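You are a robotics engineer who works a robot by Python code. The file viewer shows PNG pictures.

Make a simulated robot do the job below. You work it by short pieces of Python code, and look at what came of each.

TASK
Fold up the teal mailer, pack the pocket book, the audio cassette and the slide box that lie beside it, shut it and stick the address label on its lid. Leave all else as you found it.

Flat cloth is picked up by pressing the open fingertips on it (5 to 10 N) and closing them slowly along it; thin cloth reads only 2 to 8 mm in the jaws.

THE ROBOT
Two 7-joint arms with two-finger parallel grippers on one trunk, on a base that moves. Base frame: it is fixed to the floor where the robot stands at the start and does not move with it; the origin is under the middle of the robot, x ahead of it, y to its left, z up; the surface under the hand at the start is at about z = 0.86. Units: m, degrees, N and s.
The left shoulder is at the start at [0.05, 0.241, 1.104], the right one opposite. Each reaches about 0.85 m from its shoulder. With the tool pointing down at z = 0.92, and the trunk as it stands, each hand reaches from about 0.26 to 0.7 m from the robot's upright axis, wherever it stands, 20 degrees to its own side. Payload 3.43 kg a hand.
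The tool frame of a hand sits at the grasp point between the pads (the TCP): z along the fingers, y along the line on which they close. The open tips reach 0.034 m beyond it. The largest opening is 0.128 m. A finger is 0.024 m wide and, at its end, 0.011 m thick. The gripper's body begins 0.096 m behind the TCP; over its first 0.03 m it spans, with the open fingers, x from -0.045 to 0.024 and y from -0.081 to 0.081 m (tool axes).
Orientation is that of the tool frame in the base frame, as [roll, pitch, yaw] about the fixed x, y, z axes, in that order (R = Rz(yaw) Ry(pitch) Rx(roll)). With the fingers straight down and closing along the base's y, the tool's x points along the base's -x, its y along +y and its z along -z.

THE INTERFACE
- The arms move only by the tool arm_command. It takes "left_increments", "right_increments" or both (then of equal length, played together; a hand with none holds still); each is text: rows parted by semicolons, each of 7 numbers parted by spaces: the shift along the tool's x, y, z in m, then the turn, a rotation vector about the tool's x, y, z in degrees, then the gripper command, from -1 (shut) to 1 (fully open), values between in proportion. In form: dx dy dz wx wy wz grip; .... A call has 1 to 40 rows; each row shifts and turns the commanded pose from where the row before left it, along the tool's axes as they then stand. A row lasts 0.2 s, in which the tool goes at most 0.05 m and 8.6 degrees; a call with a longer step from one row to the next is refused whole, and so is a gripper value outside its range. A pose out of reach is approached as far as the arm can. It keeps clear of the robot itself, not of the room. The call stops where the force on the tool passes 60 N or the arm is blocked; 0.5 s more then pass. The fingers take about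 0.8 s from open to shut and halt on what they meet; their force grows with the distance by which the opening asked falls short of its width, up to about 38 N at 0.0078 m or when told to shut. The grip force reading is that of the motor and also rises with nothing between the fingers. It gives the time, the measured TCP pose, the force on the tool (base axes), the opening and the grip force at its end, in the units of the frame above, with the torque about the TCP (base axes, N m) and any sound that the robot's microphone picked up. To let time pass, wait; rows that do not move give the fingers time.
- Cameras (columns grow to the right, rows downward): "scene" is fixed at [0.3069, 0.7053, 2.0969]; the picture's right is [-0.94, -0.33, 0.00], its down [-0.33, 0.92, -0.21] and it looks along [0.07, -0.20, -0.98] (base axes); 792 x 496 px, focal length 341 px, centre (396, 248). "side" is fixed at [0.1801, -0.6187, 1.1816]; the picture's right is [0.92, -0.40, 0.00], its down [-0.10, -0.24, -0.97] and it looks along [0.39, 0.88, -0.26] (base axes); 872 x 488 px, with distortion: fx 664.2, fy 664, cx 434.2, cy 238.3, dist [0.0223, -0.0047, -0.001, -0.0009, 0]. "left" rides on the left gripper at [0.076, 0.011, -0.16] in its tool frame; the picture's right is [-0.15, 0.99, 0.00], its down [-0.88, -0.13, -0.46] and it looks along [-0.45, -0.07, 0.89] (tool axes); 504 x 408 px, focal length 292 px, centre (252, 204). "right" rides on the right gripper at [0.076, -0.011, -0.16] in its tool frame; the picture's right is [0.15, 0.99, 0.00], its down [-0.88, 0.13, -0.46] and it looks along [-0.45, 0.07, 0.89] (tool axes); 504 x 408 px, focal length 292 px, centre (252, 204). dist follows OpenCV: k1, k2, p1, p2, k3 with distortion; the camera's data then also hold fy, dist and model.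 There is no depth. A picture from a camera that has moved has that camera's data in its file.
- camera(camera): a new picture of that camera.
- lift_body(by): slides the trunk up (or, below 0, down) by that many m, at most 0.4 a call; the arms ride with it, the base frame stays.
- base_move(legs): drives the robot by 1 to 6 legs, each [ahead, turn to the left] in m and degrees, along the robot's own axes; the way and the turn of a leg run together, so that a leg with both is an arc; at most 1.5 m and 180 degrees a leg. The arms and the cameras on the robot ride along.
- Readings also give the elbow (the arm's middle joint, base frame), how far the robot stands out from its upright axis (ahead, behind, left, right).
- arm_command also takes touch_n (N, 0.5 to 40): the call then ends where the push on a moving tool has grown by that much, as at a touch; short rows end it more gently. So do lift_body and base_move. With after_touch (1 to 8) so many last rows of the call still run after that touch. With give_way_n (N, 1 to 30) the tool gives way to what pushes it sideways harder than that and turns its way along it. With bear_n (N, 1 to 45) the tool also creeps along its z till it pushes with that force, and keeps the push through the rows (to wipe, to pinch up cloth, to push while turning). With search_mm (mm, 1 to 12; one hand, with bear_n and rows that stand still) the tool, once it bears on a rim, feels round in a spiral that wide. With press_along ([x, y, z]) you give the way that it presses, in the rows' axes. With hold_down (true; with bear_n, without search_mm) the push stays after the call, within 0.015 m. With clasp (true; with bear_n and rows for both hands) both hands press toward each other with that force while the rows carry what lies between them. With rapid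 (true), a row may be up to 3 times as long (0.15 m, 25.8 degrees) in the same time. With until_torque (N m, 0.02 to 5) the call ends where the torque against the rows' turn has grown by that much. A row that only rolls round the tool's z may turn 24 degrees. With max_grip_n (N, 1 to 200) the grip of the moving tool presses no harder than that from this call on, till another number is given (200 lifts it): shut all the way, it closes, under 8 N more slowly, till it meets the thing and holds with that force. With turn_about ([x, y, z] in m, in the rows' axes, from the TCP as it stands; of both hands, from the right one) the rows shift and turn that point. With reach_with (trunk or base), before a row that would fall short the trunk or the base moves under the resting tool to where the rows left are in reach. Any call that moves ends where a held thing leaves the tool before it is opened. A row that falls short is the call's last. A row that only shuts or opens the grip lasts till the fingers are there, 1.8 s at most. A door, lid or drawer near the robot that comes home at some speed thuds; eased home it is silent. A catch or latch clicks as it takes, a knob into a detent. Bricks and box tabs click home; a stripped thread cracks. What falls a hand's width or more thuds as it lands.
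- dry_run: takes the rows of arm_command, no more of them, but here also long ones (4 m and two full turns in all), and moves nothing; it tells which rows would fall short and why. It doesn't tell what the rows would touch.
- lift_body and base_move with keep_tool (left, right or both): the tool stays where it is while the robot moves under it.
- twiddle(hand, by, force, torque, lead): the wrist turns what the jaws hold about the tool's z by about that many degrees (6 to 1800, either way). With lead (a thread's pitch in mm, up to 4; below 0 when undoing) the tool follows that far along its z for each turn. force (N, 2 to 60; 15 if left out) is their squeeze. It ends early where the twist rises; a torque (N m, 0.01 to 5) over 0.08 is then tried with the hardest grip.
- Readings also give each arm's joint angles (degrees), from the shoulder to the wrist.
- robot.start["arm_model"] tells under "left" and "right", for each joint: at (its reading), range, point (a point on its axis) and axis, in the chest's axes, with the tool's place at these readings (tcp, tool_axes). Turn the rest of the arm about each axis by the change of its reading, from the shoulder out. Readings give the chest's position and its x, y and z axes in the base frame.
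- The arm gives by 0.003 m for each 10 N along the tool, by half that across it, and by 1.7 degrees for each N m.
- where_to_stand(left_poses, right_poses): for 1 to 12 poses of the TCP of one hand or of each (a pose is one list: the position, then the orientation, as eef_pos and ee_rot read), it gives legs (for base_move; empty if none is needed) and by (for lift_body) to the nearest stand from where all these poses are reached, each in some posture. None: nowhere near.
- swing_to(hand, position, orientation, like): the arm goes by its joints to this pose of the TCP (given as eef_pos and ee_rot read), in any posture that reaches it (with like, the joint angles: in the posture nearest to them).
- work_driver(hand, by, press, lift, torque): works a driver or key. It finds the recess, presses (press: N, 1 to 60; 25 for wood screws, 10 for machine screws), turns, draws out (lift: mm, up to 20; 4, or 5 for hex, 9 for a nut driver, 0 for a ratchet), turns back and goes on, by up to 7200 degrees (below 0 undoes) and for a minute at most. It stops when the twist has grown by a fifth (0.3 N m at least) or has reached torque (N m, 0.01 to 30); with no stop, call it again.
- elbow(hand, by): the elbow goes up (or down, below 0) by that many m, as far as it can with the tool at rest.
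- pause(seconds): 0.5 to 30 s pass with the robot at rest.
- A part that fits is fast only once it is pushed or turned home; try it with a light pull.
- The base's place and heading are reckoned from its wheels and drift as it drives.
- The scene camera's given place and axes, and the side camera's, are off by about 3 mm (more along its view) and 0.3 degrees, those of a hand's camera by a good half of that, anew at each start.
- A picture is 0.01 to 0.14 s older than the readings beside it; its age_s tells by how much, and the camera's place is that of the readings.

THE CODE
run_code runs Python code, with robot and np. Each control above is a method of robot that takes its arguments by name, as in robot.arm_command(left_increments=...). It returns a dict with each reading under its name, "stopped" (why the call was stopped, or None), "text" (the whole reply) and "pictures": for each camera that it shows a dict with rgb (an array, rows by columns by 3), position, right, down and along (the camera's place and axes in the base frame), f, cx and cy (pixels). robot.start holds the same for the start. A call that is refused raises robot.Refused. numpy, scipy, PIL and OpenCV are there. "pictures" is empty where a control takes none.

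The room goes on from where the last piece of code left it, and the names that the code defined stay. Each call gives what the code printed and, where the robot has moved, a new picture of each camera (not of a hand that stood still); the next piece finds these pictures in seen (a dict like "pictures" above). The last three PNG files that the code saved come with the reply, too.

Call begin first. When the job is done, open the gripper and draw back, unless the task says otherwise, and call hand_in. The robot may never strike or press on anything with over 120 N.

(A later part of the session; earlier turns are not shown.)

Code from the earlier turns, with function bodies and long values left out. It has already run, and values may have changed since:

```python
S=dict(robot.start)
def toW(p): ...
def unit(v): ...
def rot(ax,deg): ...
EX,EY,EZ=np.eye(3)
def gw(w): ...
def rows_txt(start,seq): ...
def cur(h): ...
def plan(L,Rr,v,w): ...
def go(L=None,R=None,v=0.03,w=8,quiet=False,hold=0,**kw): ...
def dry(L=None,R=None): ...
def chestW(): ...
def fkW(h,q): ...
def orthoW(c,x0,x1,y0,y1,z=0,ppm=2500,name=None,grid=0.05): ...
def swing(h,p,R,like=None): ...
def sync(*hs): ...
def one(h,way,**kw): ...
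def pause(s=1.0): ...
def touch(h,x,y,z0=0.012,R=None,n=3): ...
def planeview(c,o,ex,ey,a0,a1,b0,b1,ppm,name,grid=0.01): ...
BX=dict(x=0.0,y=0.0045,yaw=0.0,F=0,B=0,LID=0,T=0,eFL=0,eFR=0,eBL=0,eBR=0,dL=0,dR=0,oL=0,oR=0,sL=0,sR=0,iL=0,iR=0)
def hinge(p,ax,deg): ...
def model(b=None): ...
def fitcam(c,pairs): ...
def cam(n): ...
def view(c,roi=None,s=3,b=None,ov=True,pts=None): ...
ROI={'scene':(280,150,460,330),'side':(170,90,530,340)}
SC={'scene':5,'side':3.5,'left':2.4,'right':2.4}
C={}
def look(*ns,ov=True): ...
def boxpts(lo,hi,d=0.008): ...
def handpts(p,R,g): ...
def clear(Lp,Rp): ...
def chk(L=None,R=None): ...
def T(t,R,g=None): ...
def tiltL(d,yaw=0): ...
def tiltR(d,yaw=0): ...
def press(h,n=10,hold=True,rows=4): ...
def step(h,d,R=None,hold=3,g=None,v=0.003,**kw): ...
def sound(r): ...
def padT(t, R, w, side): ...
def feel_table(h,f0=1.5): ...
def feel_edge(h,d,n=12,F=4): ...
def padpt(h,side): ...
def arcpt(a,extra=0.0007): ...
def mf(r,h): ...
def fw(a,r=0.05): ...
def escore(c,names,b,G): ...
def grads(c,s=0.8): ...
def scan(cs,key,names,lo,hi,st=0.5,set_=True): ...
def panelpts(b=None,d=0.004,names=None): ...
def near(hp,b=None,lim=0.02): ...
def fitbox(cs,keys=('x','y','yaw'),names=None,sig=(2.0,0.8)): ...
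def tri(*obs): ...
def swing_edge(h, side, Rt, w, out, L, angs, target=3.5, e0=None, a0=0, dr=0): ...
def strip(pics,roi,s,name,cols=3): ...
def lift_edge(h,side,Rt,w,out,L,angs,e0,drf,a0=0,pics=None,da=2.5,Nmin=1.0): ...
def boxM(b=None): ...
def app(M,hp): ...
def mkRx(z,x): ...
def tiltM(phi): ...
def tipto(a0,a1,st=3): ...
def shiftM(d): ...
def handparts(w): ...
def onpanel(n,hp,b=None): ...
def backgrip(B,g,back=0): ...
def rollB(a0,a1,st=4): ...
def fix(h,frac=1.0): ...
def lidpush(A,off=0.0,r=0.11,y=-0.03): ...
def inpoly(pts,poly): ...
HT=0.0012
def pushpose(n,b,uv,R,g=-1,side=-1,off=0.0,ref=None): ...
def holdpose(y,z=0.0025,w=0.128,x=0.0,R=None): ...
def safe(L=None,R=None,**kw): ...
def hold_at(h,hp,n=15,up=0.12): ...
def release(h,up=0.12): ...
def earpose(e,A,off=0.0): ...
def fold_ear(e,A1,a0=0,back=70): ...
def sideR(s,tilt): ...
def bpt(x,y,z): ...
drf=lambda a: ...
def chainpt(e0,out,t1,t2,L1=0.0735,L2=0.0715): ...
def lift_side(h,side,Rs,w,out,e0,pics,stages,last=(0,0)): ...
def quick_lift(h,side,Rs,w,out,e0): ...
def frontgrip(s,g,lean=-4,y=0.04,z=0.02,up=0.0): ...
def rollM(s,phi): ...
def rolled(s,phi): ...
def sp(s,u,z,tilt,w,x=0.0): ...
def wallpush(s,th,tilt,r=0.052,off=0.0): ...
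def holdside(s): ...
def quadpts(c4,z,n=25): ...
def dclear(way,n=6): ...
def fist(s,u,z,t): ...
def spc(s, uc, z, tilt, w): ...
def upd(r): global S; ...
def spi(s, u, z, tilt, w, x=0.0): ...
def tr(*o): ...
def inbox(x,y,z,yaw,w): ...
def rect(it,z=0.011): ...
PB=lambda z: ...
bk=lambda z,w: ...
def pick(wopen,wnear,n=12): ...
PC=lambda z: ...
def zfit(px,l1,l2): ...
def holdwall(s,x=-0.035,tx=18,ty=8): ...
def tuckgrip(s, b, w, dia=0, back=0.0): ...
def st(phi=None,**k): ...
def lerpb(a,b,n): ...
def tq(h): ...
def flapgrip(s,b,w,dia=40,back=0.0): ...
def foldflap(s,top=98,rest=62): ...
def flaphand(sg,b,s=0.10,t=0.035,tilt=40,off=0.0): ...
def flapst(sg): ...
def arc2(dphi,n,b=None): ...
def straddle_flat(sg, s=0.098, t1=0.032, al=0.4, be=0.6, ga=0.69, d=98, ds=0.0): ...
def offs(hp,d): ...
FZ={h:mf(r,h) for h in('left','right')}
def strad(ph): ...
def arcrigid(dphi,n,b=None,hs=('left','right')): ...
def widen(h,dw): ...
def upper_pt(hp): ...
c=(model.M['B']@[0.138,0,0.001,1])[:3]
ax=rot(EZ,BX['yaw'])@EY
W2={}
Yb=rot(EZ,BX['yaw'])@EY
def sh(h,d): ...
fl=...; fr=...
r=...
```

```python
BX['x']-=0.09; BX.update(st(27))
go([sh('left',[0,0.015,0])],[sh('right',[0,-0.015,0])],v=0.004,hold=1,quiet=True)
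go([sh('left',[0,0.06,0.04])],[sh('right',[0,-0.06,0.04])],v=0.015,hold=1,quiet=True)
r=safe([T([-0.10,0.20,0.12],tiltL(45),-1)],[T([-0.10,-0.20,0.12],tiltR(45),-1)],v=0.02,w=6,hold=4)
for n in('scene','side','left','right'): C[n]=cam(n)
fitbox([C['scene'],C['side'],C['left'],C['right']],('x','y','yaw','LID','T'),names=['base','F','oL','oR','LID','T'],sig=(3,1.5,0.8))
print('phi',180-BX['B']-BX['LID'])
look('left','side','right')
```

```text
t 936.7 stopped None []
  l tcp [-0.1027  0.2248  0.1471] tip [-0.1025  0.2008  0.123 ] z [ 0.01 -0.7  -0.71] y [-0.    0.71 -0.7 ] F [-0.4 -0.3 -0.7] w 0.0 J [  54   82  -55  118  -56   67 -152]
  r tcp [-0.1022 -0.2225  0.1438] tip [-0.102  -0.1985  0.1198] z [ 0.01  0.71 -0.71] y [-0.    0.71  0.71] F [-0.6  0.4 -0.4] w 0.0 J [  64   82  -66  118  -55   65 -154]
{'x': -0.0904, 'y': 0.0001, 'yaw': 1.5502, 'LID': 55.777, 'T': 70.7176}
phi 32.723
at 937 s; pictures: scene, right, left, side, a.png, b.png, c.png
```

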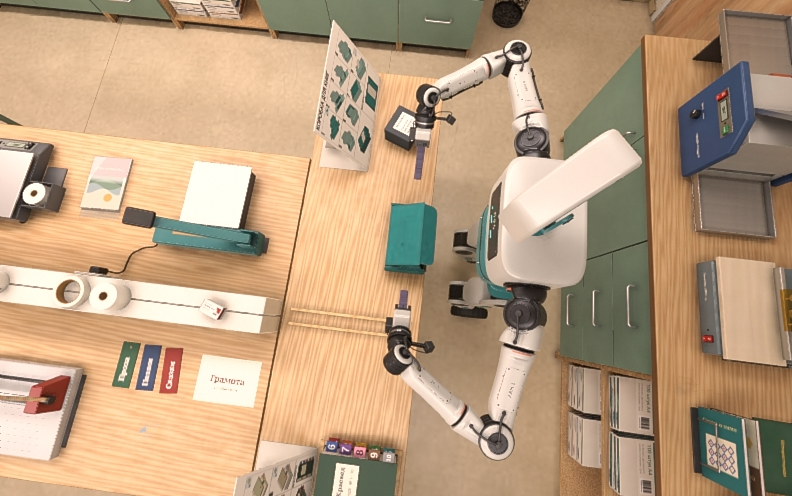

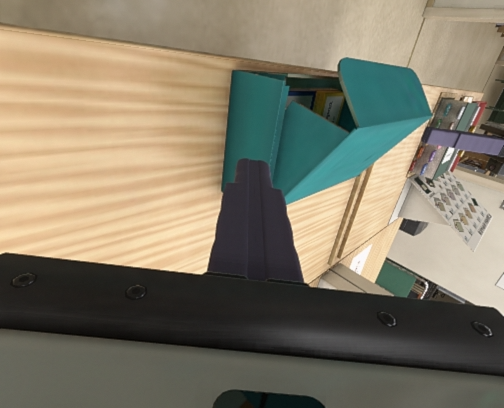

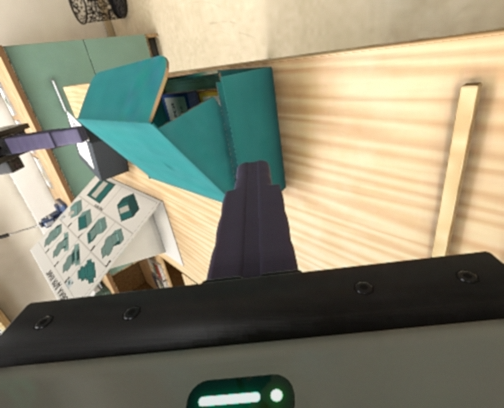

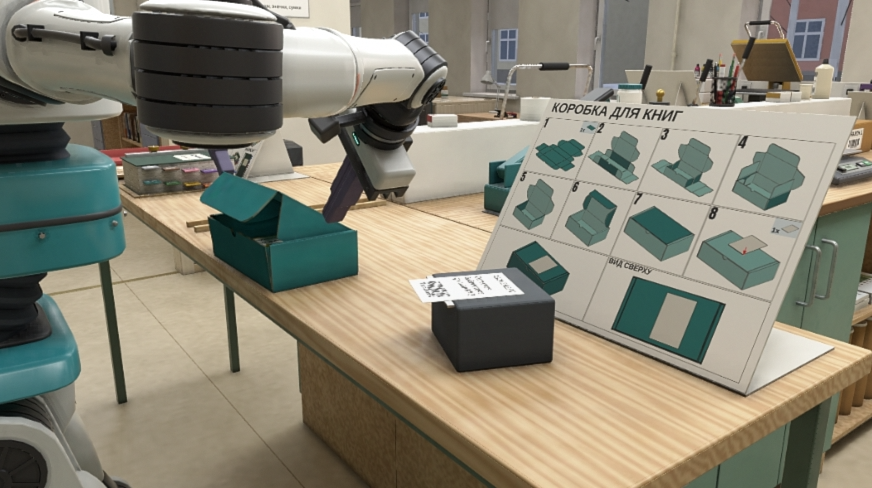

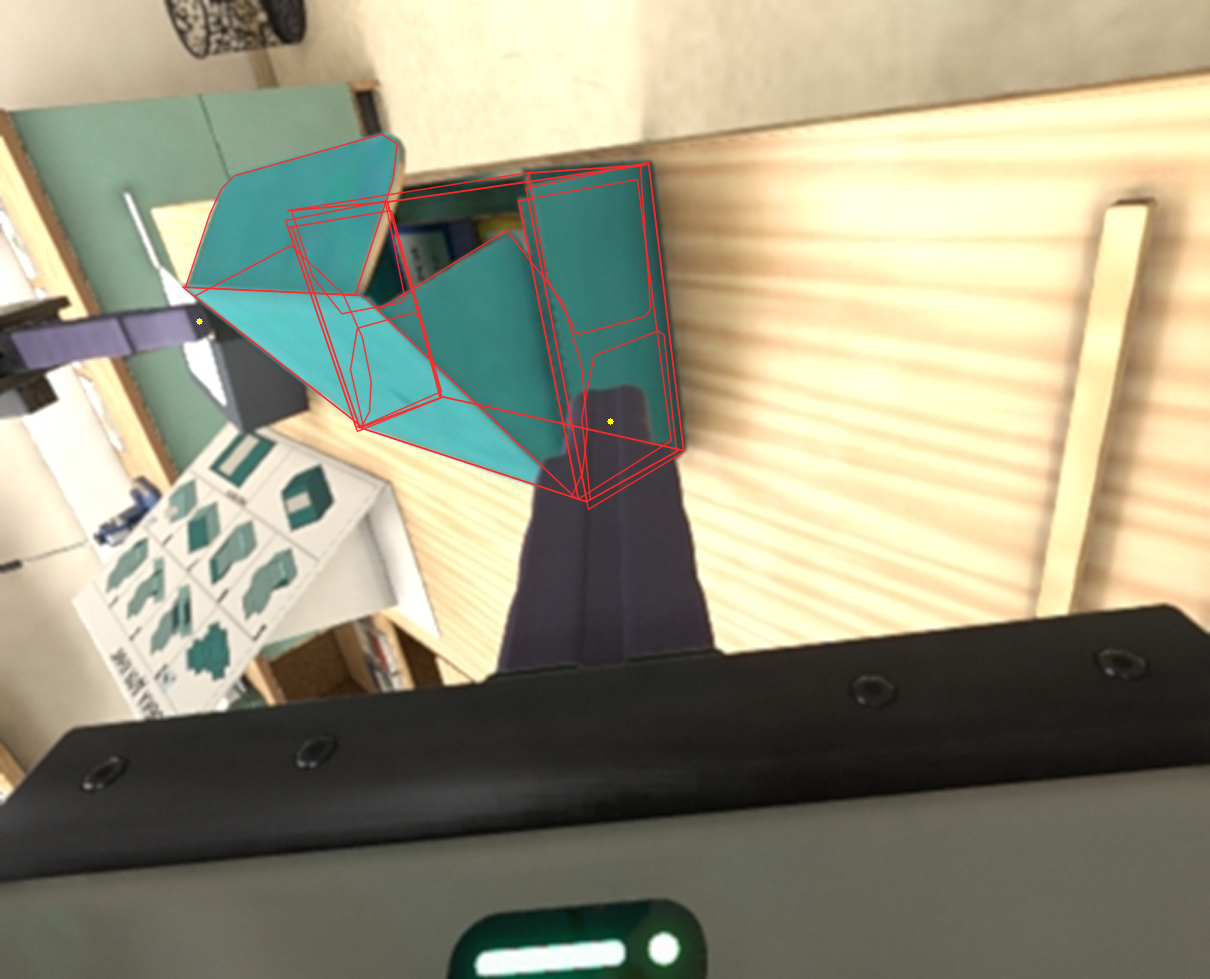

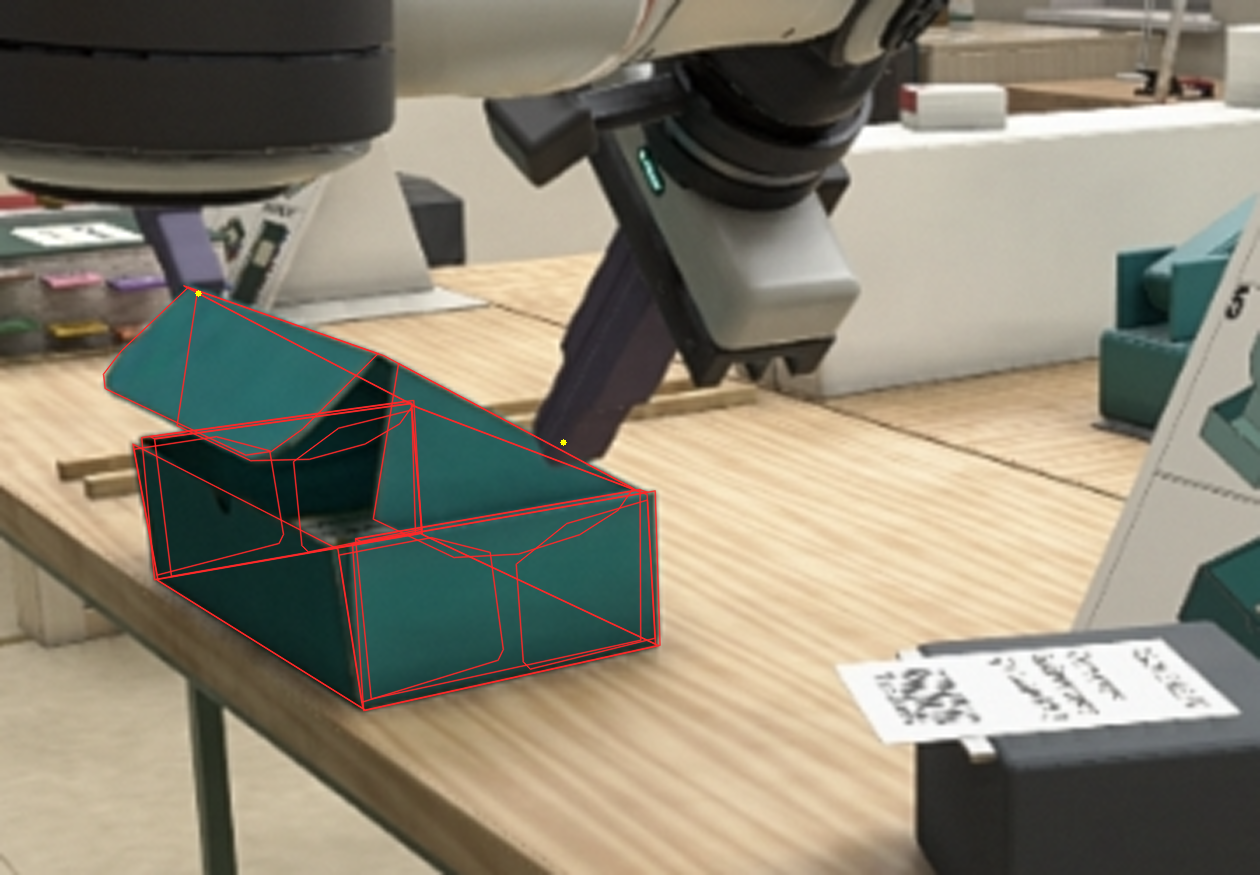

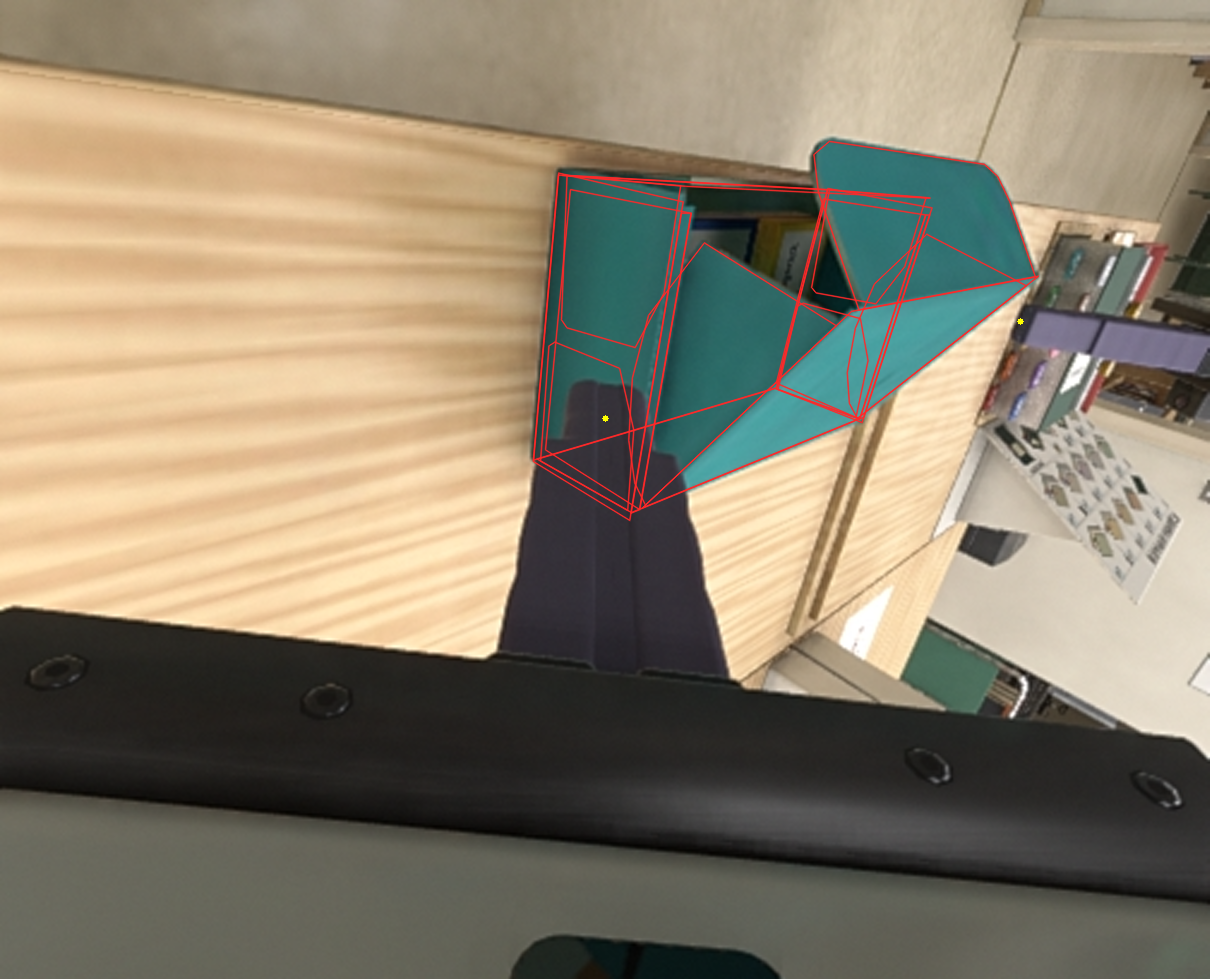

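```python
BX['y']=0.001
RL,RR=tiltL(42),tiltR(42)
Lw=[T([-0.185,0.17,0.07],RL,-1),T([-0.187,0.12,0.03],RL,-1),T([-0.187,0.092,0.024],RL,-1)]
Rw=[T([-0.182,-0.17,0.07],RR,-1),T([-0.182,-0.12,0.03],RR,-1),T([-0.182,-0.090,0.024],RR,-1)]
seq=plan(Lw,Rw,0.01,5)
for h in seq: print(h,set(x for q in seq[h] for x in near(q,lim=0.012)))
print(dclear(Rw))
L2=[T([-0.085,0.092,0.024],RL,-1)]; R2=[T([-0.085,-0.090,0.024],RR,-1)]
t=robot.dry_run(**{h+'_increments':rows_txt(cur(h),s) for h,s in plan(Lw+L2,Rw+R2,0.3,60).items()})['text']; print(t)
if 'every row' in t:
    go(Lw,Rw,v=0.015,hold=2)
    print(toW(S['left_elbow']),toW(S['right_elbow']))
    r=go(L2,R2,v=0.006,hold=3)
    BX.update(x=-0.085+0.012+0.0692+0.002,yaw=0)
    go([sh('left',[-0.015,0,0]),sh('left',[-0.015,0.08,0.03]),sh('left',[0.02,0.12,0.12])],[sh('right',[-0.015,0,0]),sh('right',[-0.015,-0.08,0.03]),sh('right',[0.02,-0.12,0.12])],v=0.015,hold=3)
    for n in('scene','side','left','right'): C[n]=cam(n)
    fitbox([C['scene'],C['side'],C['left'],C['right']],('x','y','yaw','LID','T'),names=['base','F','oL','oR','LID','T'],sig=(3,1.5,0.8))
    print('phi',180-BX['B']-BX['LID'])
    look('left','side','right')
```

```text
left {'f-eFL 6', 'f-eFL 9', 'f-eFL 8', 'f-eFL 7', 'f-F 9', 'f-F 8', 'f-oL 11', 'f-F 6'}
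right {'f-oR 12', 'f-eFR 7', 'f-eFR 9', 'f-F 10', 'f-F 9', 'f-F 7', 'f-eFR 10'}
[0.091, 0.108]
every row is in reach
t 940.3 stopped None []
  l tcp [-0.1877  0.1149  0.0484] tip [-0.1878  0.0922  0.0231] z [-0.   -0.67 -0.74] y [-0.01  0.74 -0.67] F [ 0.4 -0.5  0. ] w 0.0 J [  48   74  -71  138  -90   47 -126]
  r tcp [-0.1846 -0.1124  0.0482] tip [-0.1845 -0.0896  0.023 ] z [ 0.    0.67 -0.74] y [0.01 0.74 0.67] F [ 0.2 -0.8  0.1] w 0.0 J [  57   72  -81  137  -91   45 -125]
[-0.33638333  0.53083811  0.2651    ] [-0.32137363 -0.53364407  0.2728    ]
t 944.3 stopped None []
  l tcp [-0.0864  0.1154  0.0496] tip [-0.0864  0.0926  0.0243] z [-0.   -0.67 -0.74] y [-0.    0.74 -0.67] F [-0.1 -0.2  0.2] w 0.0 J [  53   61  -67  118  -81   56 -136]
  r tcp [-0.0861 -0.1121  0.0471] tip [-0.086  -0.0894  0.0219] z [ 0.    0.67 -0.74] y [0.01 0.74 0.67] F [-0.4  0.1 -0.8] w 0.0 J [  60   61  -76  118  -80   52 -135]
t 947.8 stopped None []
  l tcp [-0.0665  0.2336  0.1711] tip [-0.0664  0.2109  0.1458] z [ 0.   -0.67 -0.74] y [-0.01  0.74 -0.67] F [ 0.1 -0.  -0.5] w 0.0 J [  60   75  -54  110  -59   76 -148]
  r tcp [-0.0675 -0.2332  0.1686] tip [-0.0673 -0.2104  0.1434] z [ 0.    0.67 -0.74] y [0.01 0.74 0.67] F [-0.4 -0.4  0.1] w 0.0 J [  67   75  -63  110  -58   74 -149]
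{'x': 0.0017, 'y': -0.0016, 'yaw': -0.2454, 'LID': 55.5132, 'T': 73.0413}
phi 32.9868
at 948 s; pictures: scene, right, left, side, a.png, b.png, c.png
```

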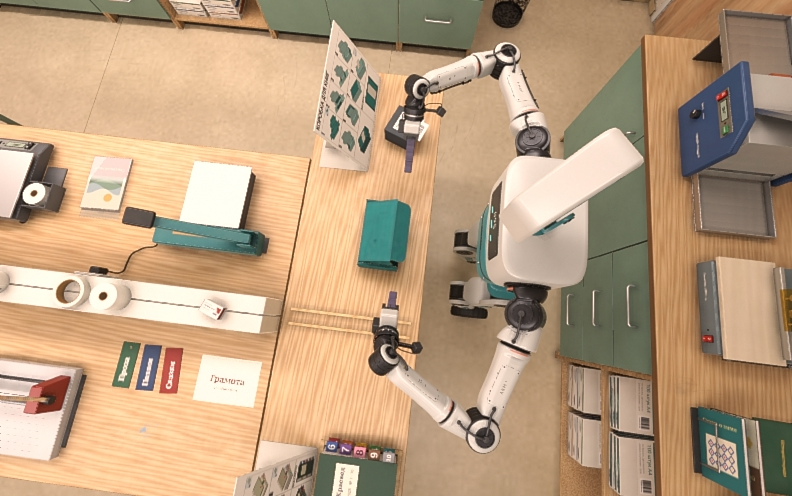

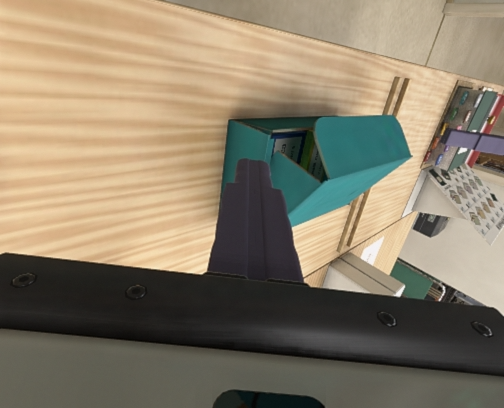

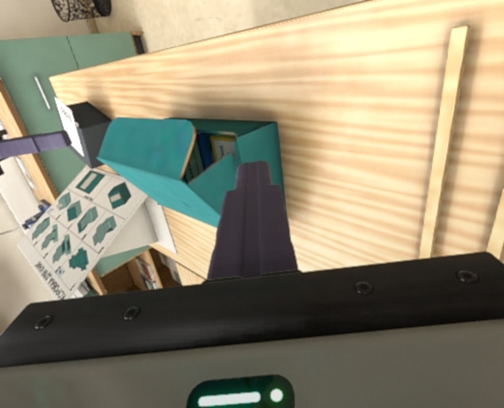

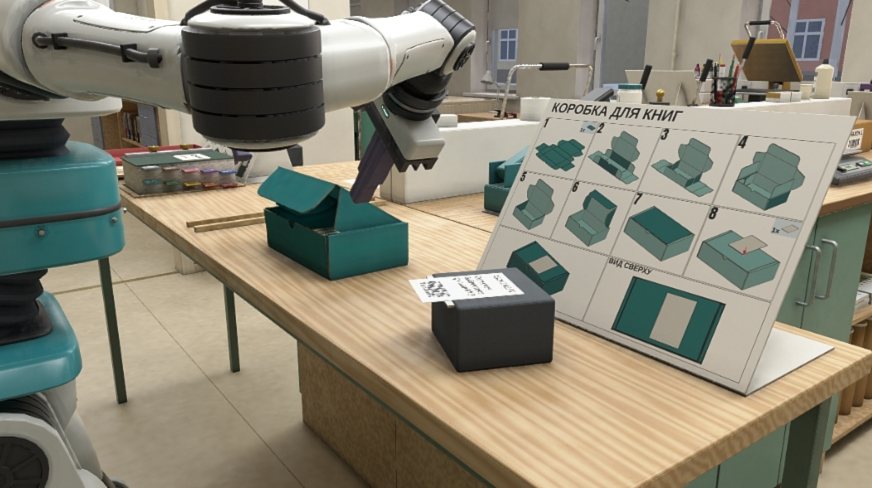

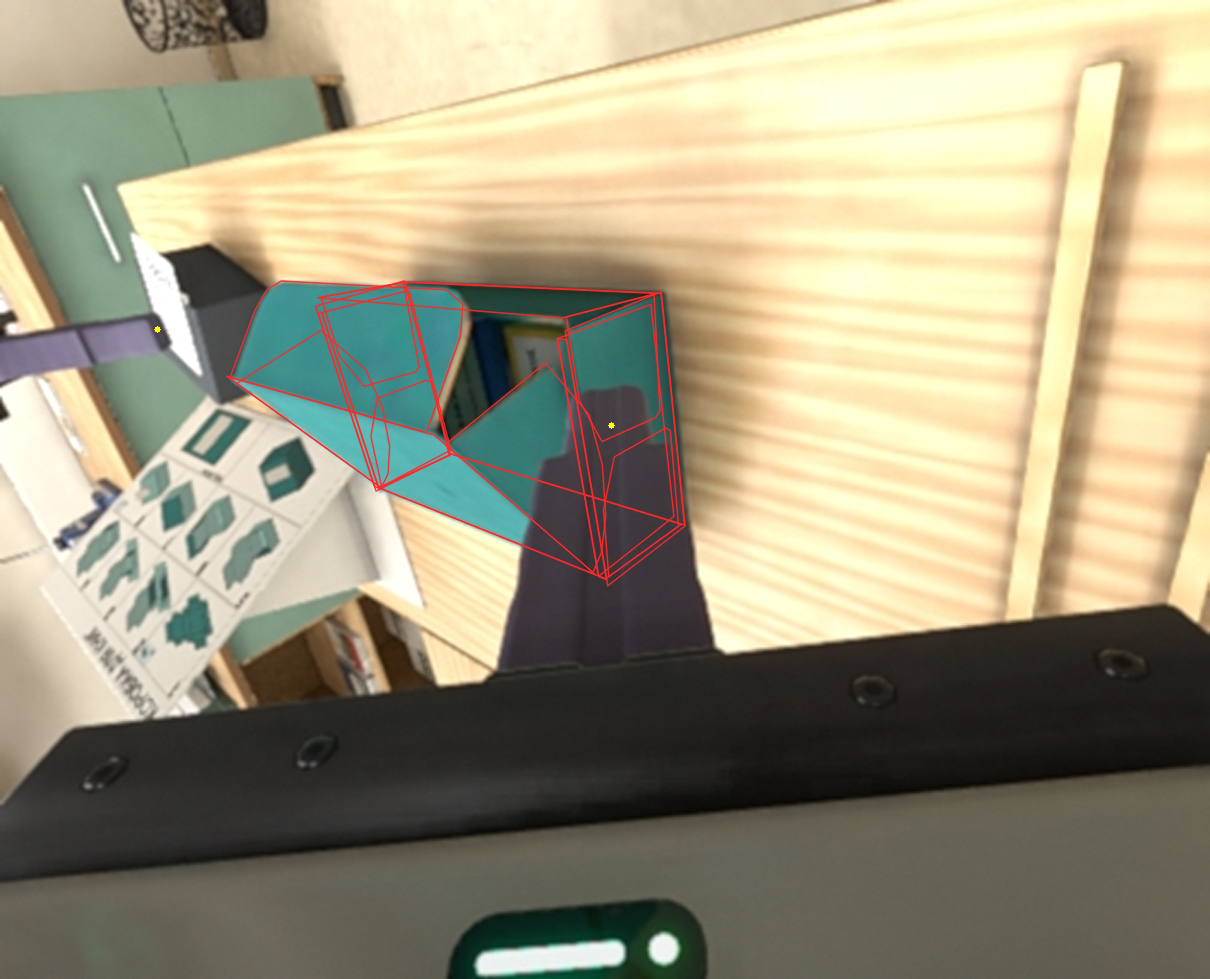

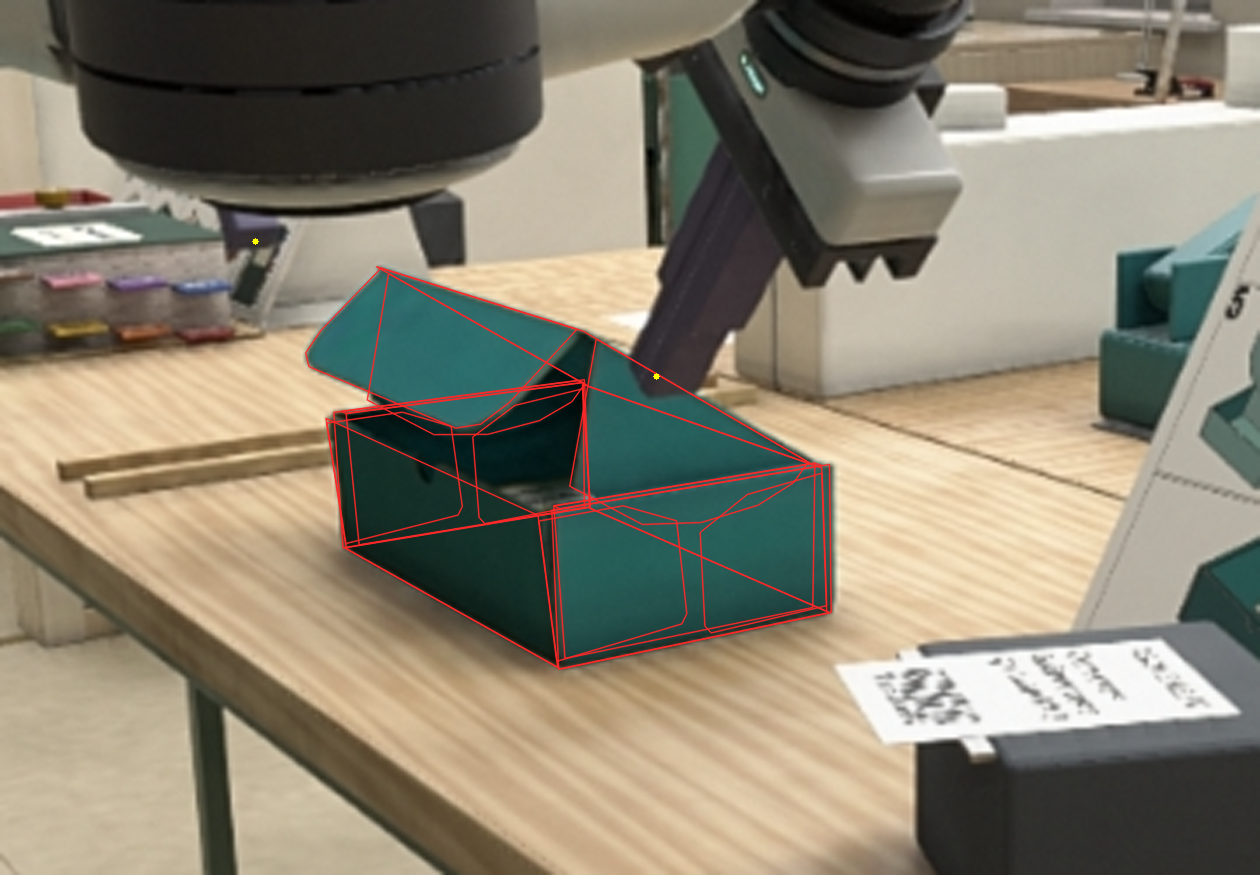

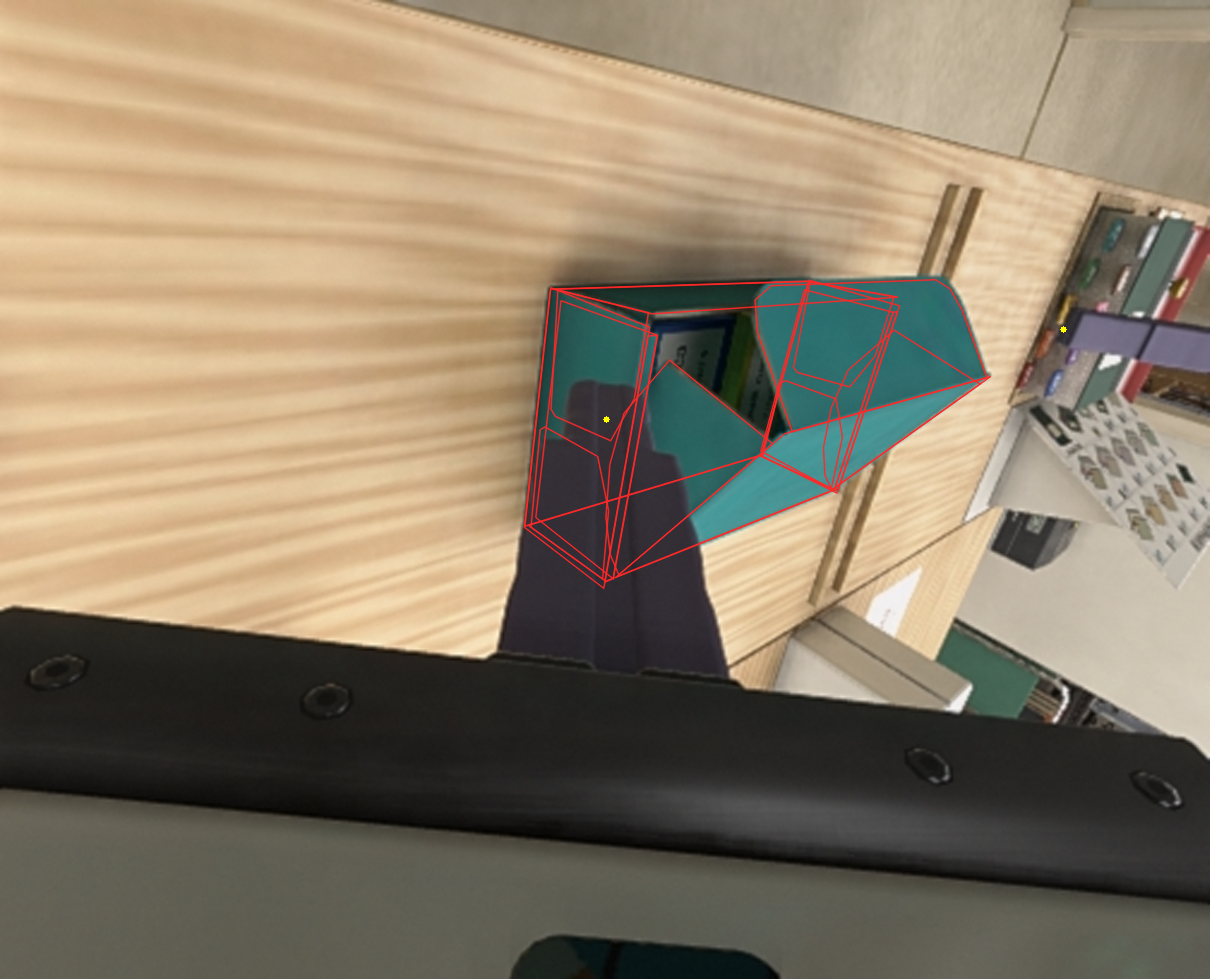

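```python
def straddle_front(t=0.034,Tq=107,pr=42,tilt=22,y0=0.0):
    es=np.array([1.,0,0]); n=np.array([0,0,-1.]); Y=np.array([0,-1.,0])
    a=np.radians(pr); zz=np.sin(a)*es+np.cos(a)*n
    z=-unit(np.cos(np.radians(tilt))*zz+np.sin(np.radians(tilt))*Y)
    c=np.array([0.2742,y0,0.001]); q=np.radians(Tq)
    fd=np.cos(q)*es-np.sin(q)*n; fn=np.sin(q)*es+np.cos(q)*n
    u=t*(np.sin(q)/np.tan(a)-np.cos(q))
    P1=c+t*fd; P2=c-u*es; D=P2-P1; w=np.linalg.norm(D); y=D/w; x=np.cross(y,z)
    R=np.column_stack([x,y,z]); hp=T((P1+P2)/2,R,gw(w))
    for it in range(6):
        f,_=handpts(*hp); up=((f-hp[0])@D)>0
        e1=HT-((f[up]-c)@n).min()
        g=f[~up]; g=g[(g-c)@fd>0]; e2=HT-((g-c)@fn).min()
        hp=(hp[0]+e1*n+e2*es,R,hp[2])
    f,_=handpts(*hp); up=((f-hp[0])@D)>0; g=f[~up]; g=g[(g-c)@fd>0]; k=g[np.argmin((g-c)@fn)]; k2=f[up][np.argmin((f[up]-c)@n)]
    print('w %.4f t %.4f y %.4f | u %.4f y %.4f'%(w,(k-c)@fd,k[1],-(k2-c)@es,k2[1]))
    return hp
HT_=straddle_front(y0=0.008)
def fpose(phi,back=0.0,up=0.0,b=None):
    return onpanel('LID',(HT_[0]+np.array([back,0,-up]),HT_[1],HT_[2]),st(phi) if b is None else b)
Rb=rot(EZ,BX['yaw'])@tiltL(32)
def bstop(gap=0.0,z=0.048): return T((boxM()@[0.0692+0.0012+0.012+gap,-0.008,z,1])[:3],Rb,-1)
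print(near(bstop()))
for nm,hp,b in[('pre',fpose(33,0.032,0.002),BX),('in',fpose(32),st(32,T=107)),('25',fpose(25),st(25,T=107)),('20',fpose(20),st(20,T=107)),('17',fpose(17),st(17,T=107))]:
    print(nm,(hp[0]+0.034*hp[1][:,2]).round(3),hp[1][:,2].round(2),hp[1][:,1].round(2),near(hp,b,0.012),clear(bstop(),hp))
Lw=[(bstop(0.02)[0]+[0,0.08,0.09],Rb,-1),bstop(0.012)]
Rw=[offs(fpose(33,0.032,0.002),0.07),fpose(33,0.032,0.002)]
dry(Lw+[bstop()]*3,Rw+[fpose(32),fpose(17),fpose(2,0.02)])
seq=plan(Lw,Rw,0.01,5)
for h in seq: print(h,set(x for q in seq[h] for x in near(q,lim=0.008)))
print(min(clear(a,b) for a,b in zip(seq['left'][::3],seq['right'][::3])))
```

```text
w 0.0486 t 0.0324 y -0.0031 | u 0.0444 y -0.0031
['f-B 2', 'f-LID 3']
pre [-0.058  0.007  0.141] [ 0.15  0.37 -0.92] [ 0.99 -0.    0.16] ['f-LID 4', 'f-T 11'] 0.067
in [-0.033  0.007  0.12 ] [ 0.16  0.37 -0.91] [ 0.98 -0.    0.17] ['f-LID 1', 'f-T 1'] 0.055
25 [-0.038  0.007  0.107] [ 0.27  0.37 -0.89] [ 0.96 -0.    0.29] ['f-LID 1', 'f-T 1'] 0.07
20 [-0.041  0.007  0.097] [ 0.35  0.37 -0.86] [ 0.93 -0.    0.37] ['f-F 11', 'f-LID 1', 'f-T 1'] 0.078
17 [-0.042  0.007  0.092] [ 0.39  0.37 -0.84] [ 0.91 -0.    0.42] ['f-F 3', 'f-LID 1', 'f-T 1'] 0.08
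every row is in reach
left set()
right {'f-LID 4', 'f-LID 7'}
0.084
at 948 s; pictures: scene, side
```

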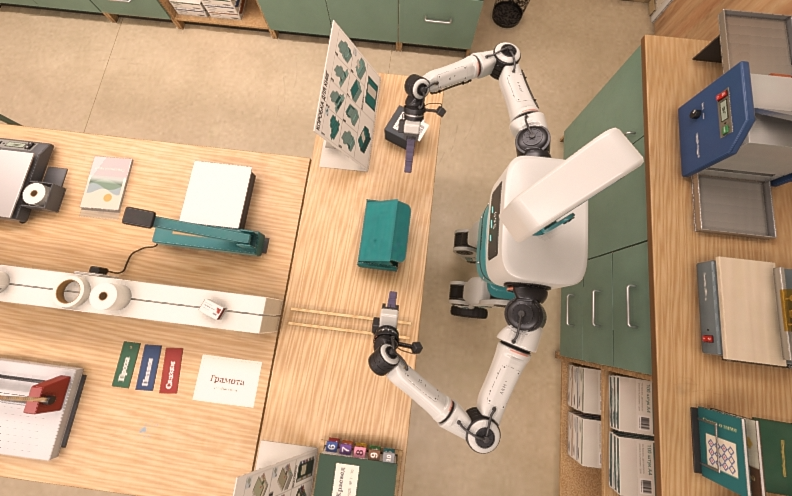

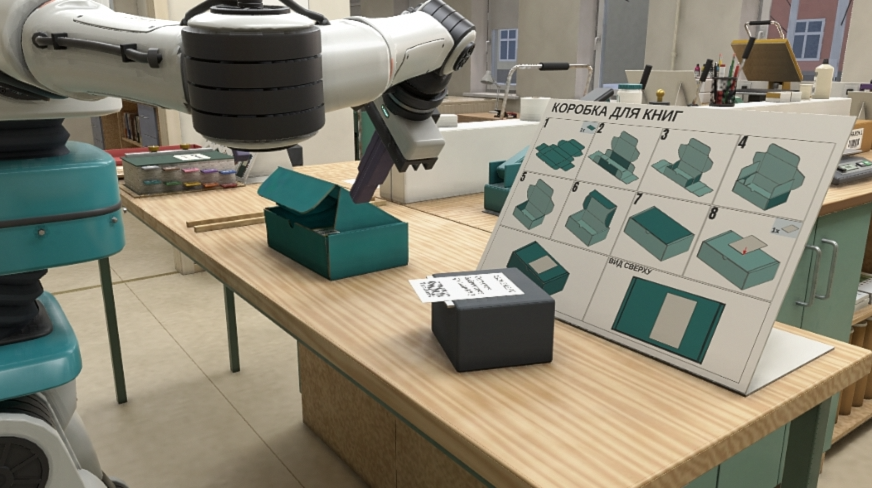

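```python
go(Lw[:1],Rw[:1],v=0.025,w=7,hold=2,quiet=True); fix('left',0.8); fix('right',0.8)
r=go(Lw[1:],Rw[1:],v=0.01,hold=4)
fix('left',0.6); fix('right',0.6)
r=go([bstop(0.001)],[fpose(33,0.032,0.002)],v=0.003,hold=5)
FZ={h:mf(r,h) for h in('left','right')}; print(FZ)
print(toW(S['left_elbow']),toW(S['right_elbow']))
ROI['side']=(230,130,470,300); SC['side']=5
look('left','side','right')
```

```text
fix left [-0.0012  0.0017 -0.0015]
fix right [-0.0025  0.0009 -0.0004]
t 954.6 stopped None []
  l tcp [0.0969 0.0074 0.0792] tip [ 0.0966 -0.0104  0.0503] z [-0.01 -0.53 -0.85] y [ 0.    0.85 -0.53] F [-1.2  0.6 -0.2] w 0.0 J [  72   19  -69   67  -88   75 -139]
  r tcp [-0.0611 -0.0049  0.1724] tip [-0.056   0.0077  0.1412] z [ 0.15  0.37 -0.92] y [ 0.99 -0.01  0.16] F [ 0.6 -0.3 -1.3] w 0.0479 J [ 89  31 -79 115 -93  77  -6]
fix left [ 0.0004 -0.0004  0.0014]
fix right [0.0009 0.0007 0.0005]
t 956.5 stopped None []
  l tcp [0.0848 0.0096 0.0763] tip [ 0.0846 -0.0083  0.0474] z [-0.01 -0.53 -0.85] y [ 0.    0.85 -0.53] F [ 0.1 -0.4 -0.6] w 0.0 J [  71   21  -69   71  -88   74 -136]
  r tcp [-0.0619 -0.0075  0.1712] tip [-0.0569  0.0051  0.14  ] z [ 0.15  0.37 -0.92] y [ 0.99 -0.01  0.16] F [-0.3  0.3  0.1] w 0.0479 J [ 89  31 -79 116 -93  77  -6]
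{'left': array([0. , 0.2, 0.1]), 'right': array([-0.3,  0.3, -0.2])}
[-0.13501905  0.33683264  0.2482    ] [-0.14490466 -0.38784804  0.338     ]
at 957 s; pictures: scene, right, left, side, a.png, b.png, c.png
```

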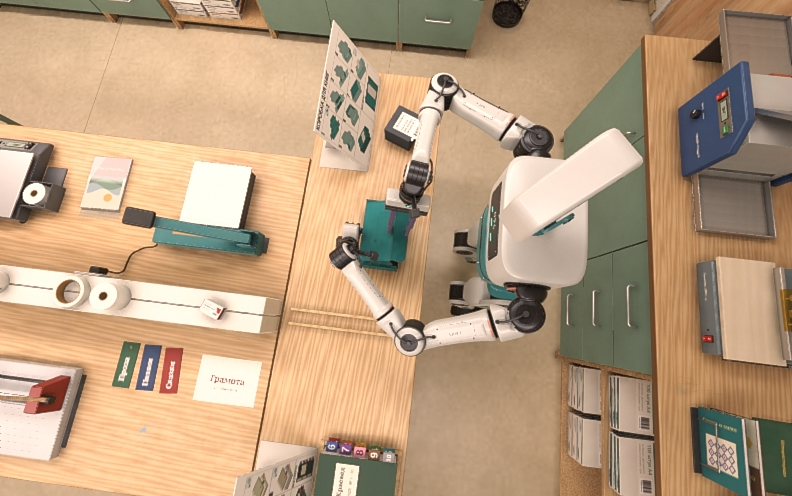

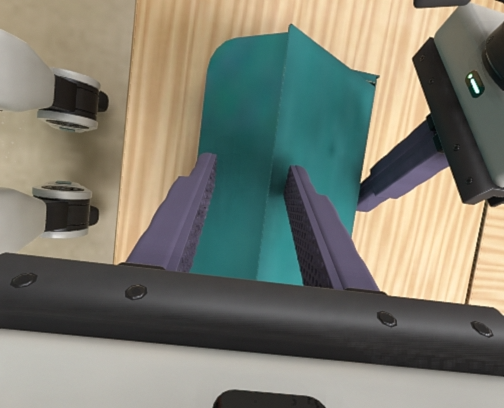

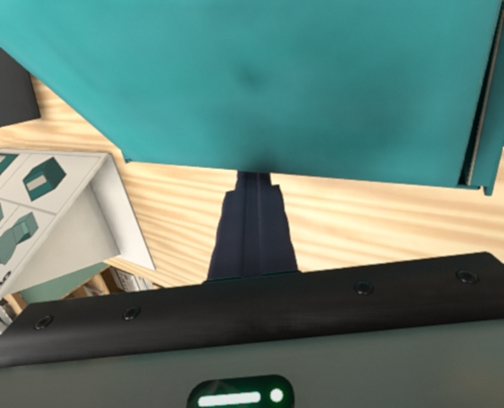

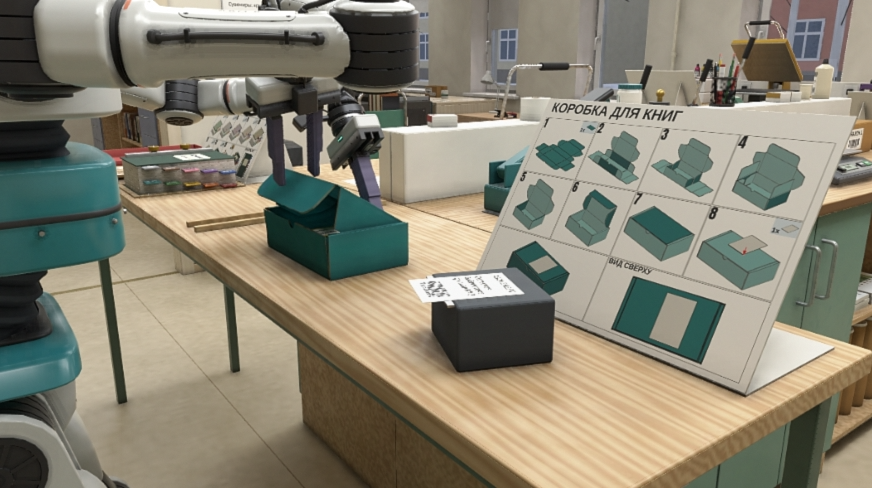

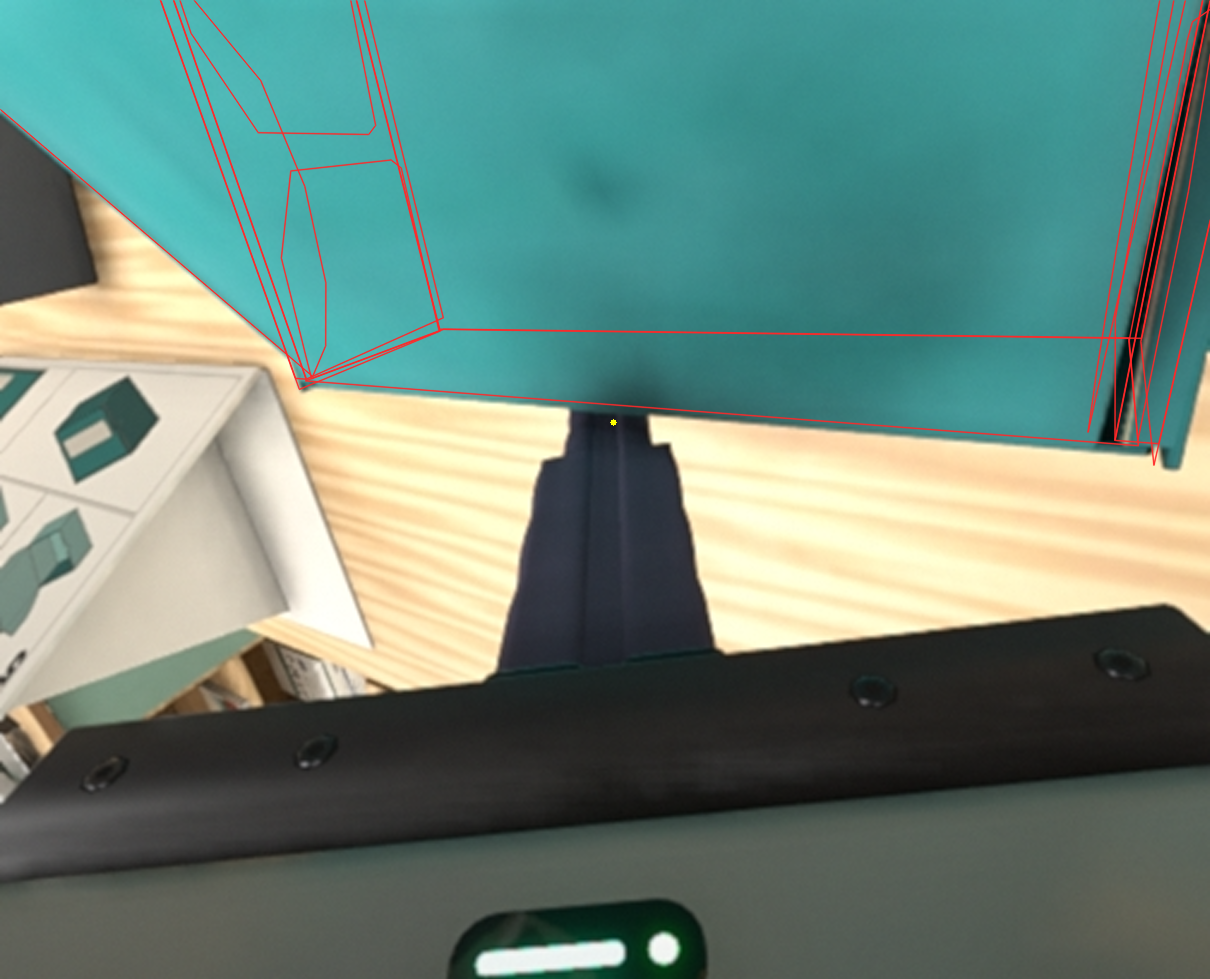

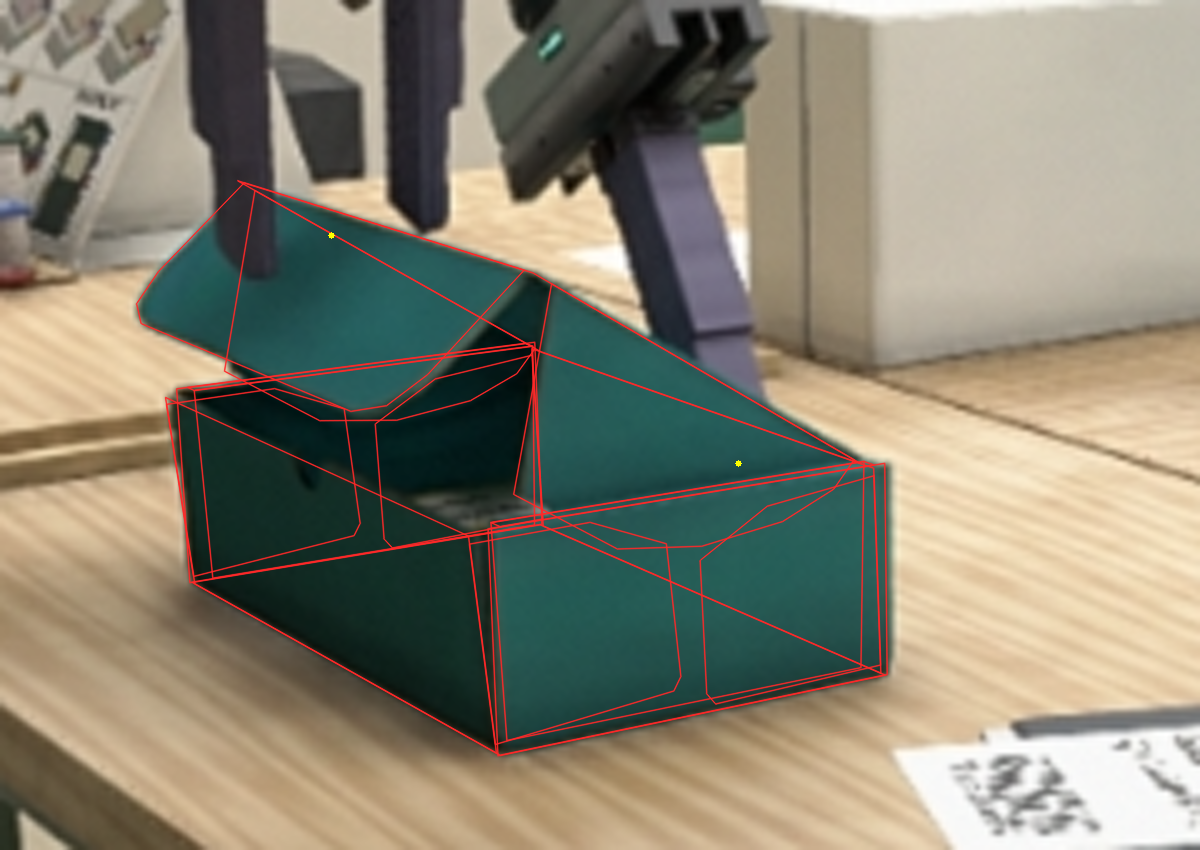

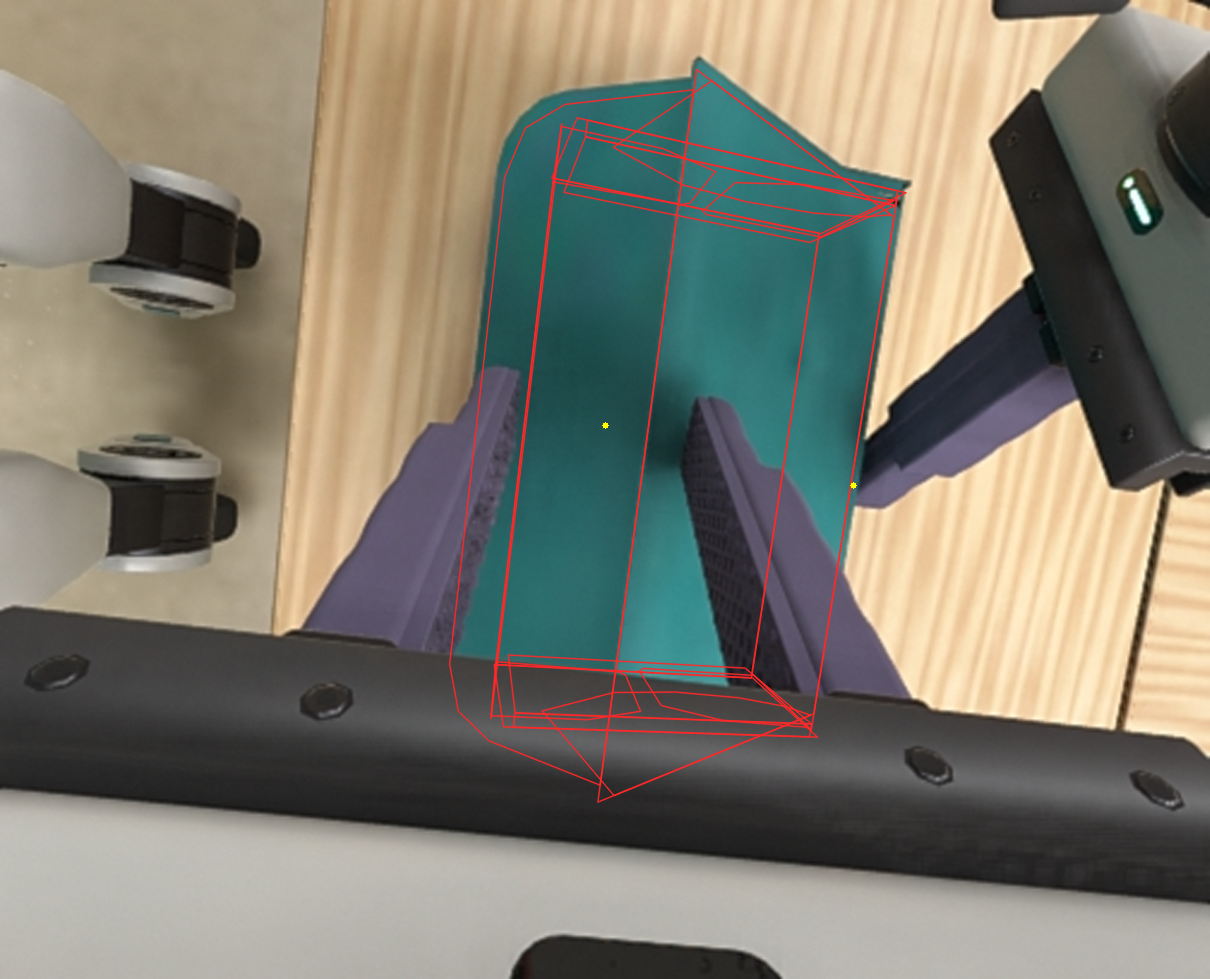

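```python
Lp=bstop(0.001)
for bk in (0.014,0.005):
    r=go([Lp],[fpose(33,bk,0.002)],v=0.002,hold=4,quiet=True)
    print(bk,r['stopped'],(mf(r,'left')-FZ['left']).round(1),(mf(r,'right')-FZ['right']).round(1))
for n in('scene','side','left','right'): C[n]=cam(n)
BX.update(T=95)
fitbox([C['side'],C['right']],('B','LID','T'),names=['LID','T','dR'],sig=(3,1.5,0.8))
print('phi',180-BX['B']-BX['LID'])
look('side','right')
```

```text
0.014 None [0.  0.1 0.2] [-1.4 -0.4  1. ]
0.005 None [ 1.6 -0.2 -0.1] [-3.   0.5  2.4]
{'B': 87.4614, 'LID': 60.3158, 'T': 87.5284}
phi 32.2228
at 961 s; pictures: scene, right, side, a.png, b.png
```

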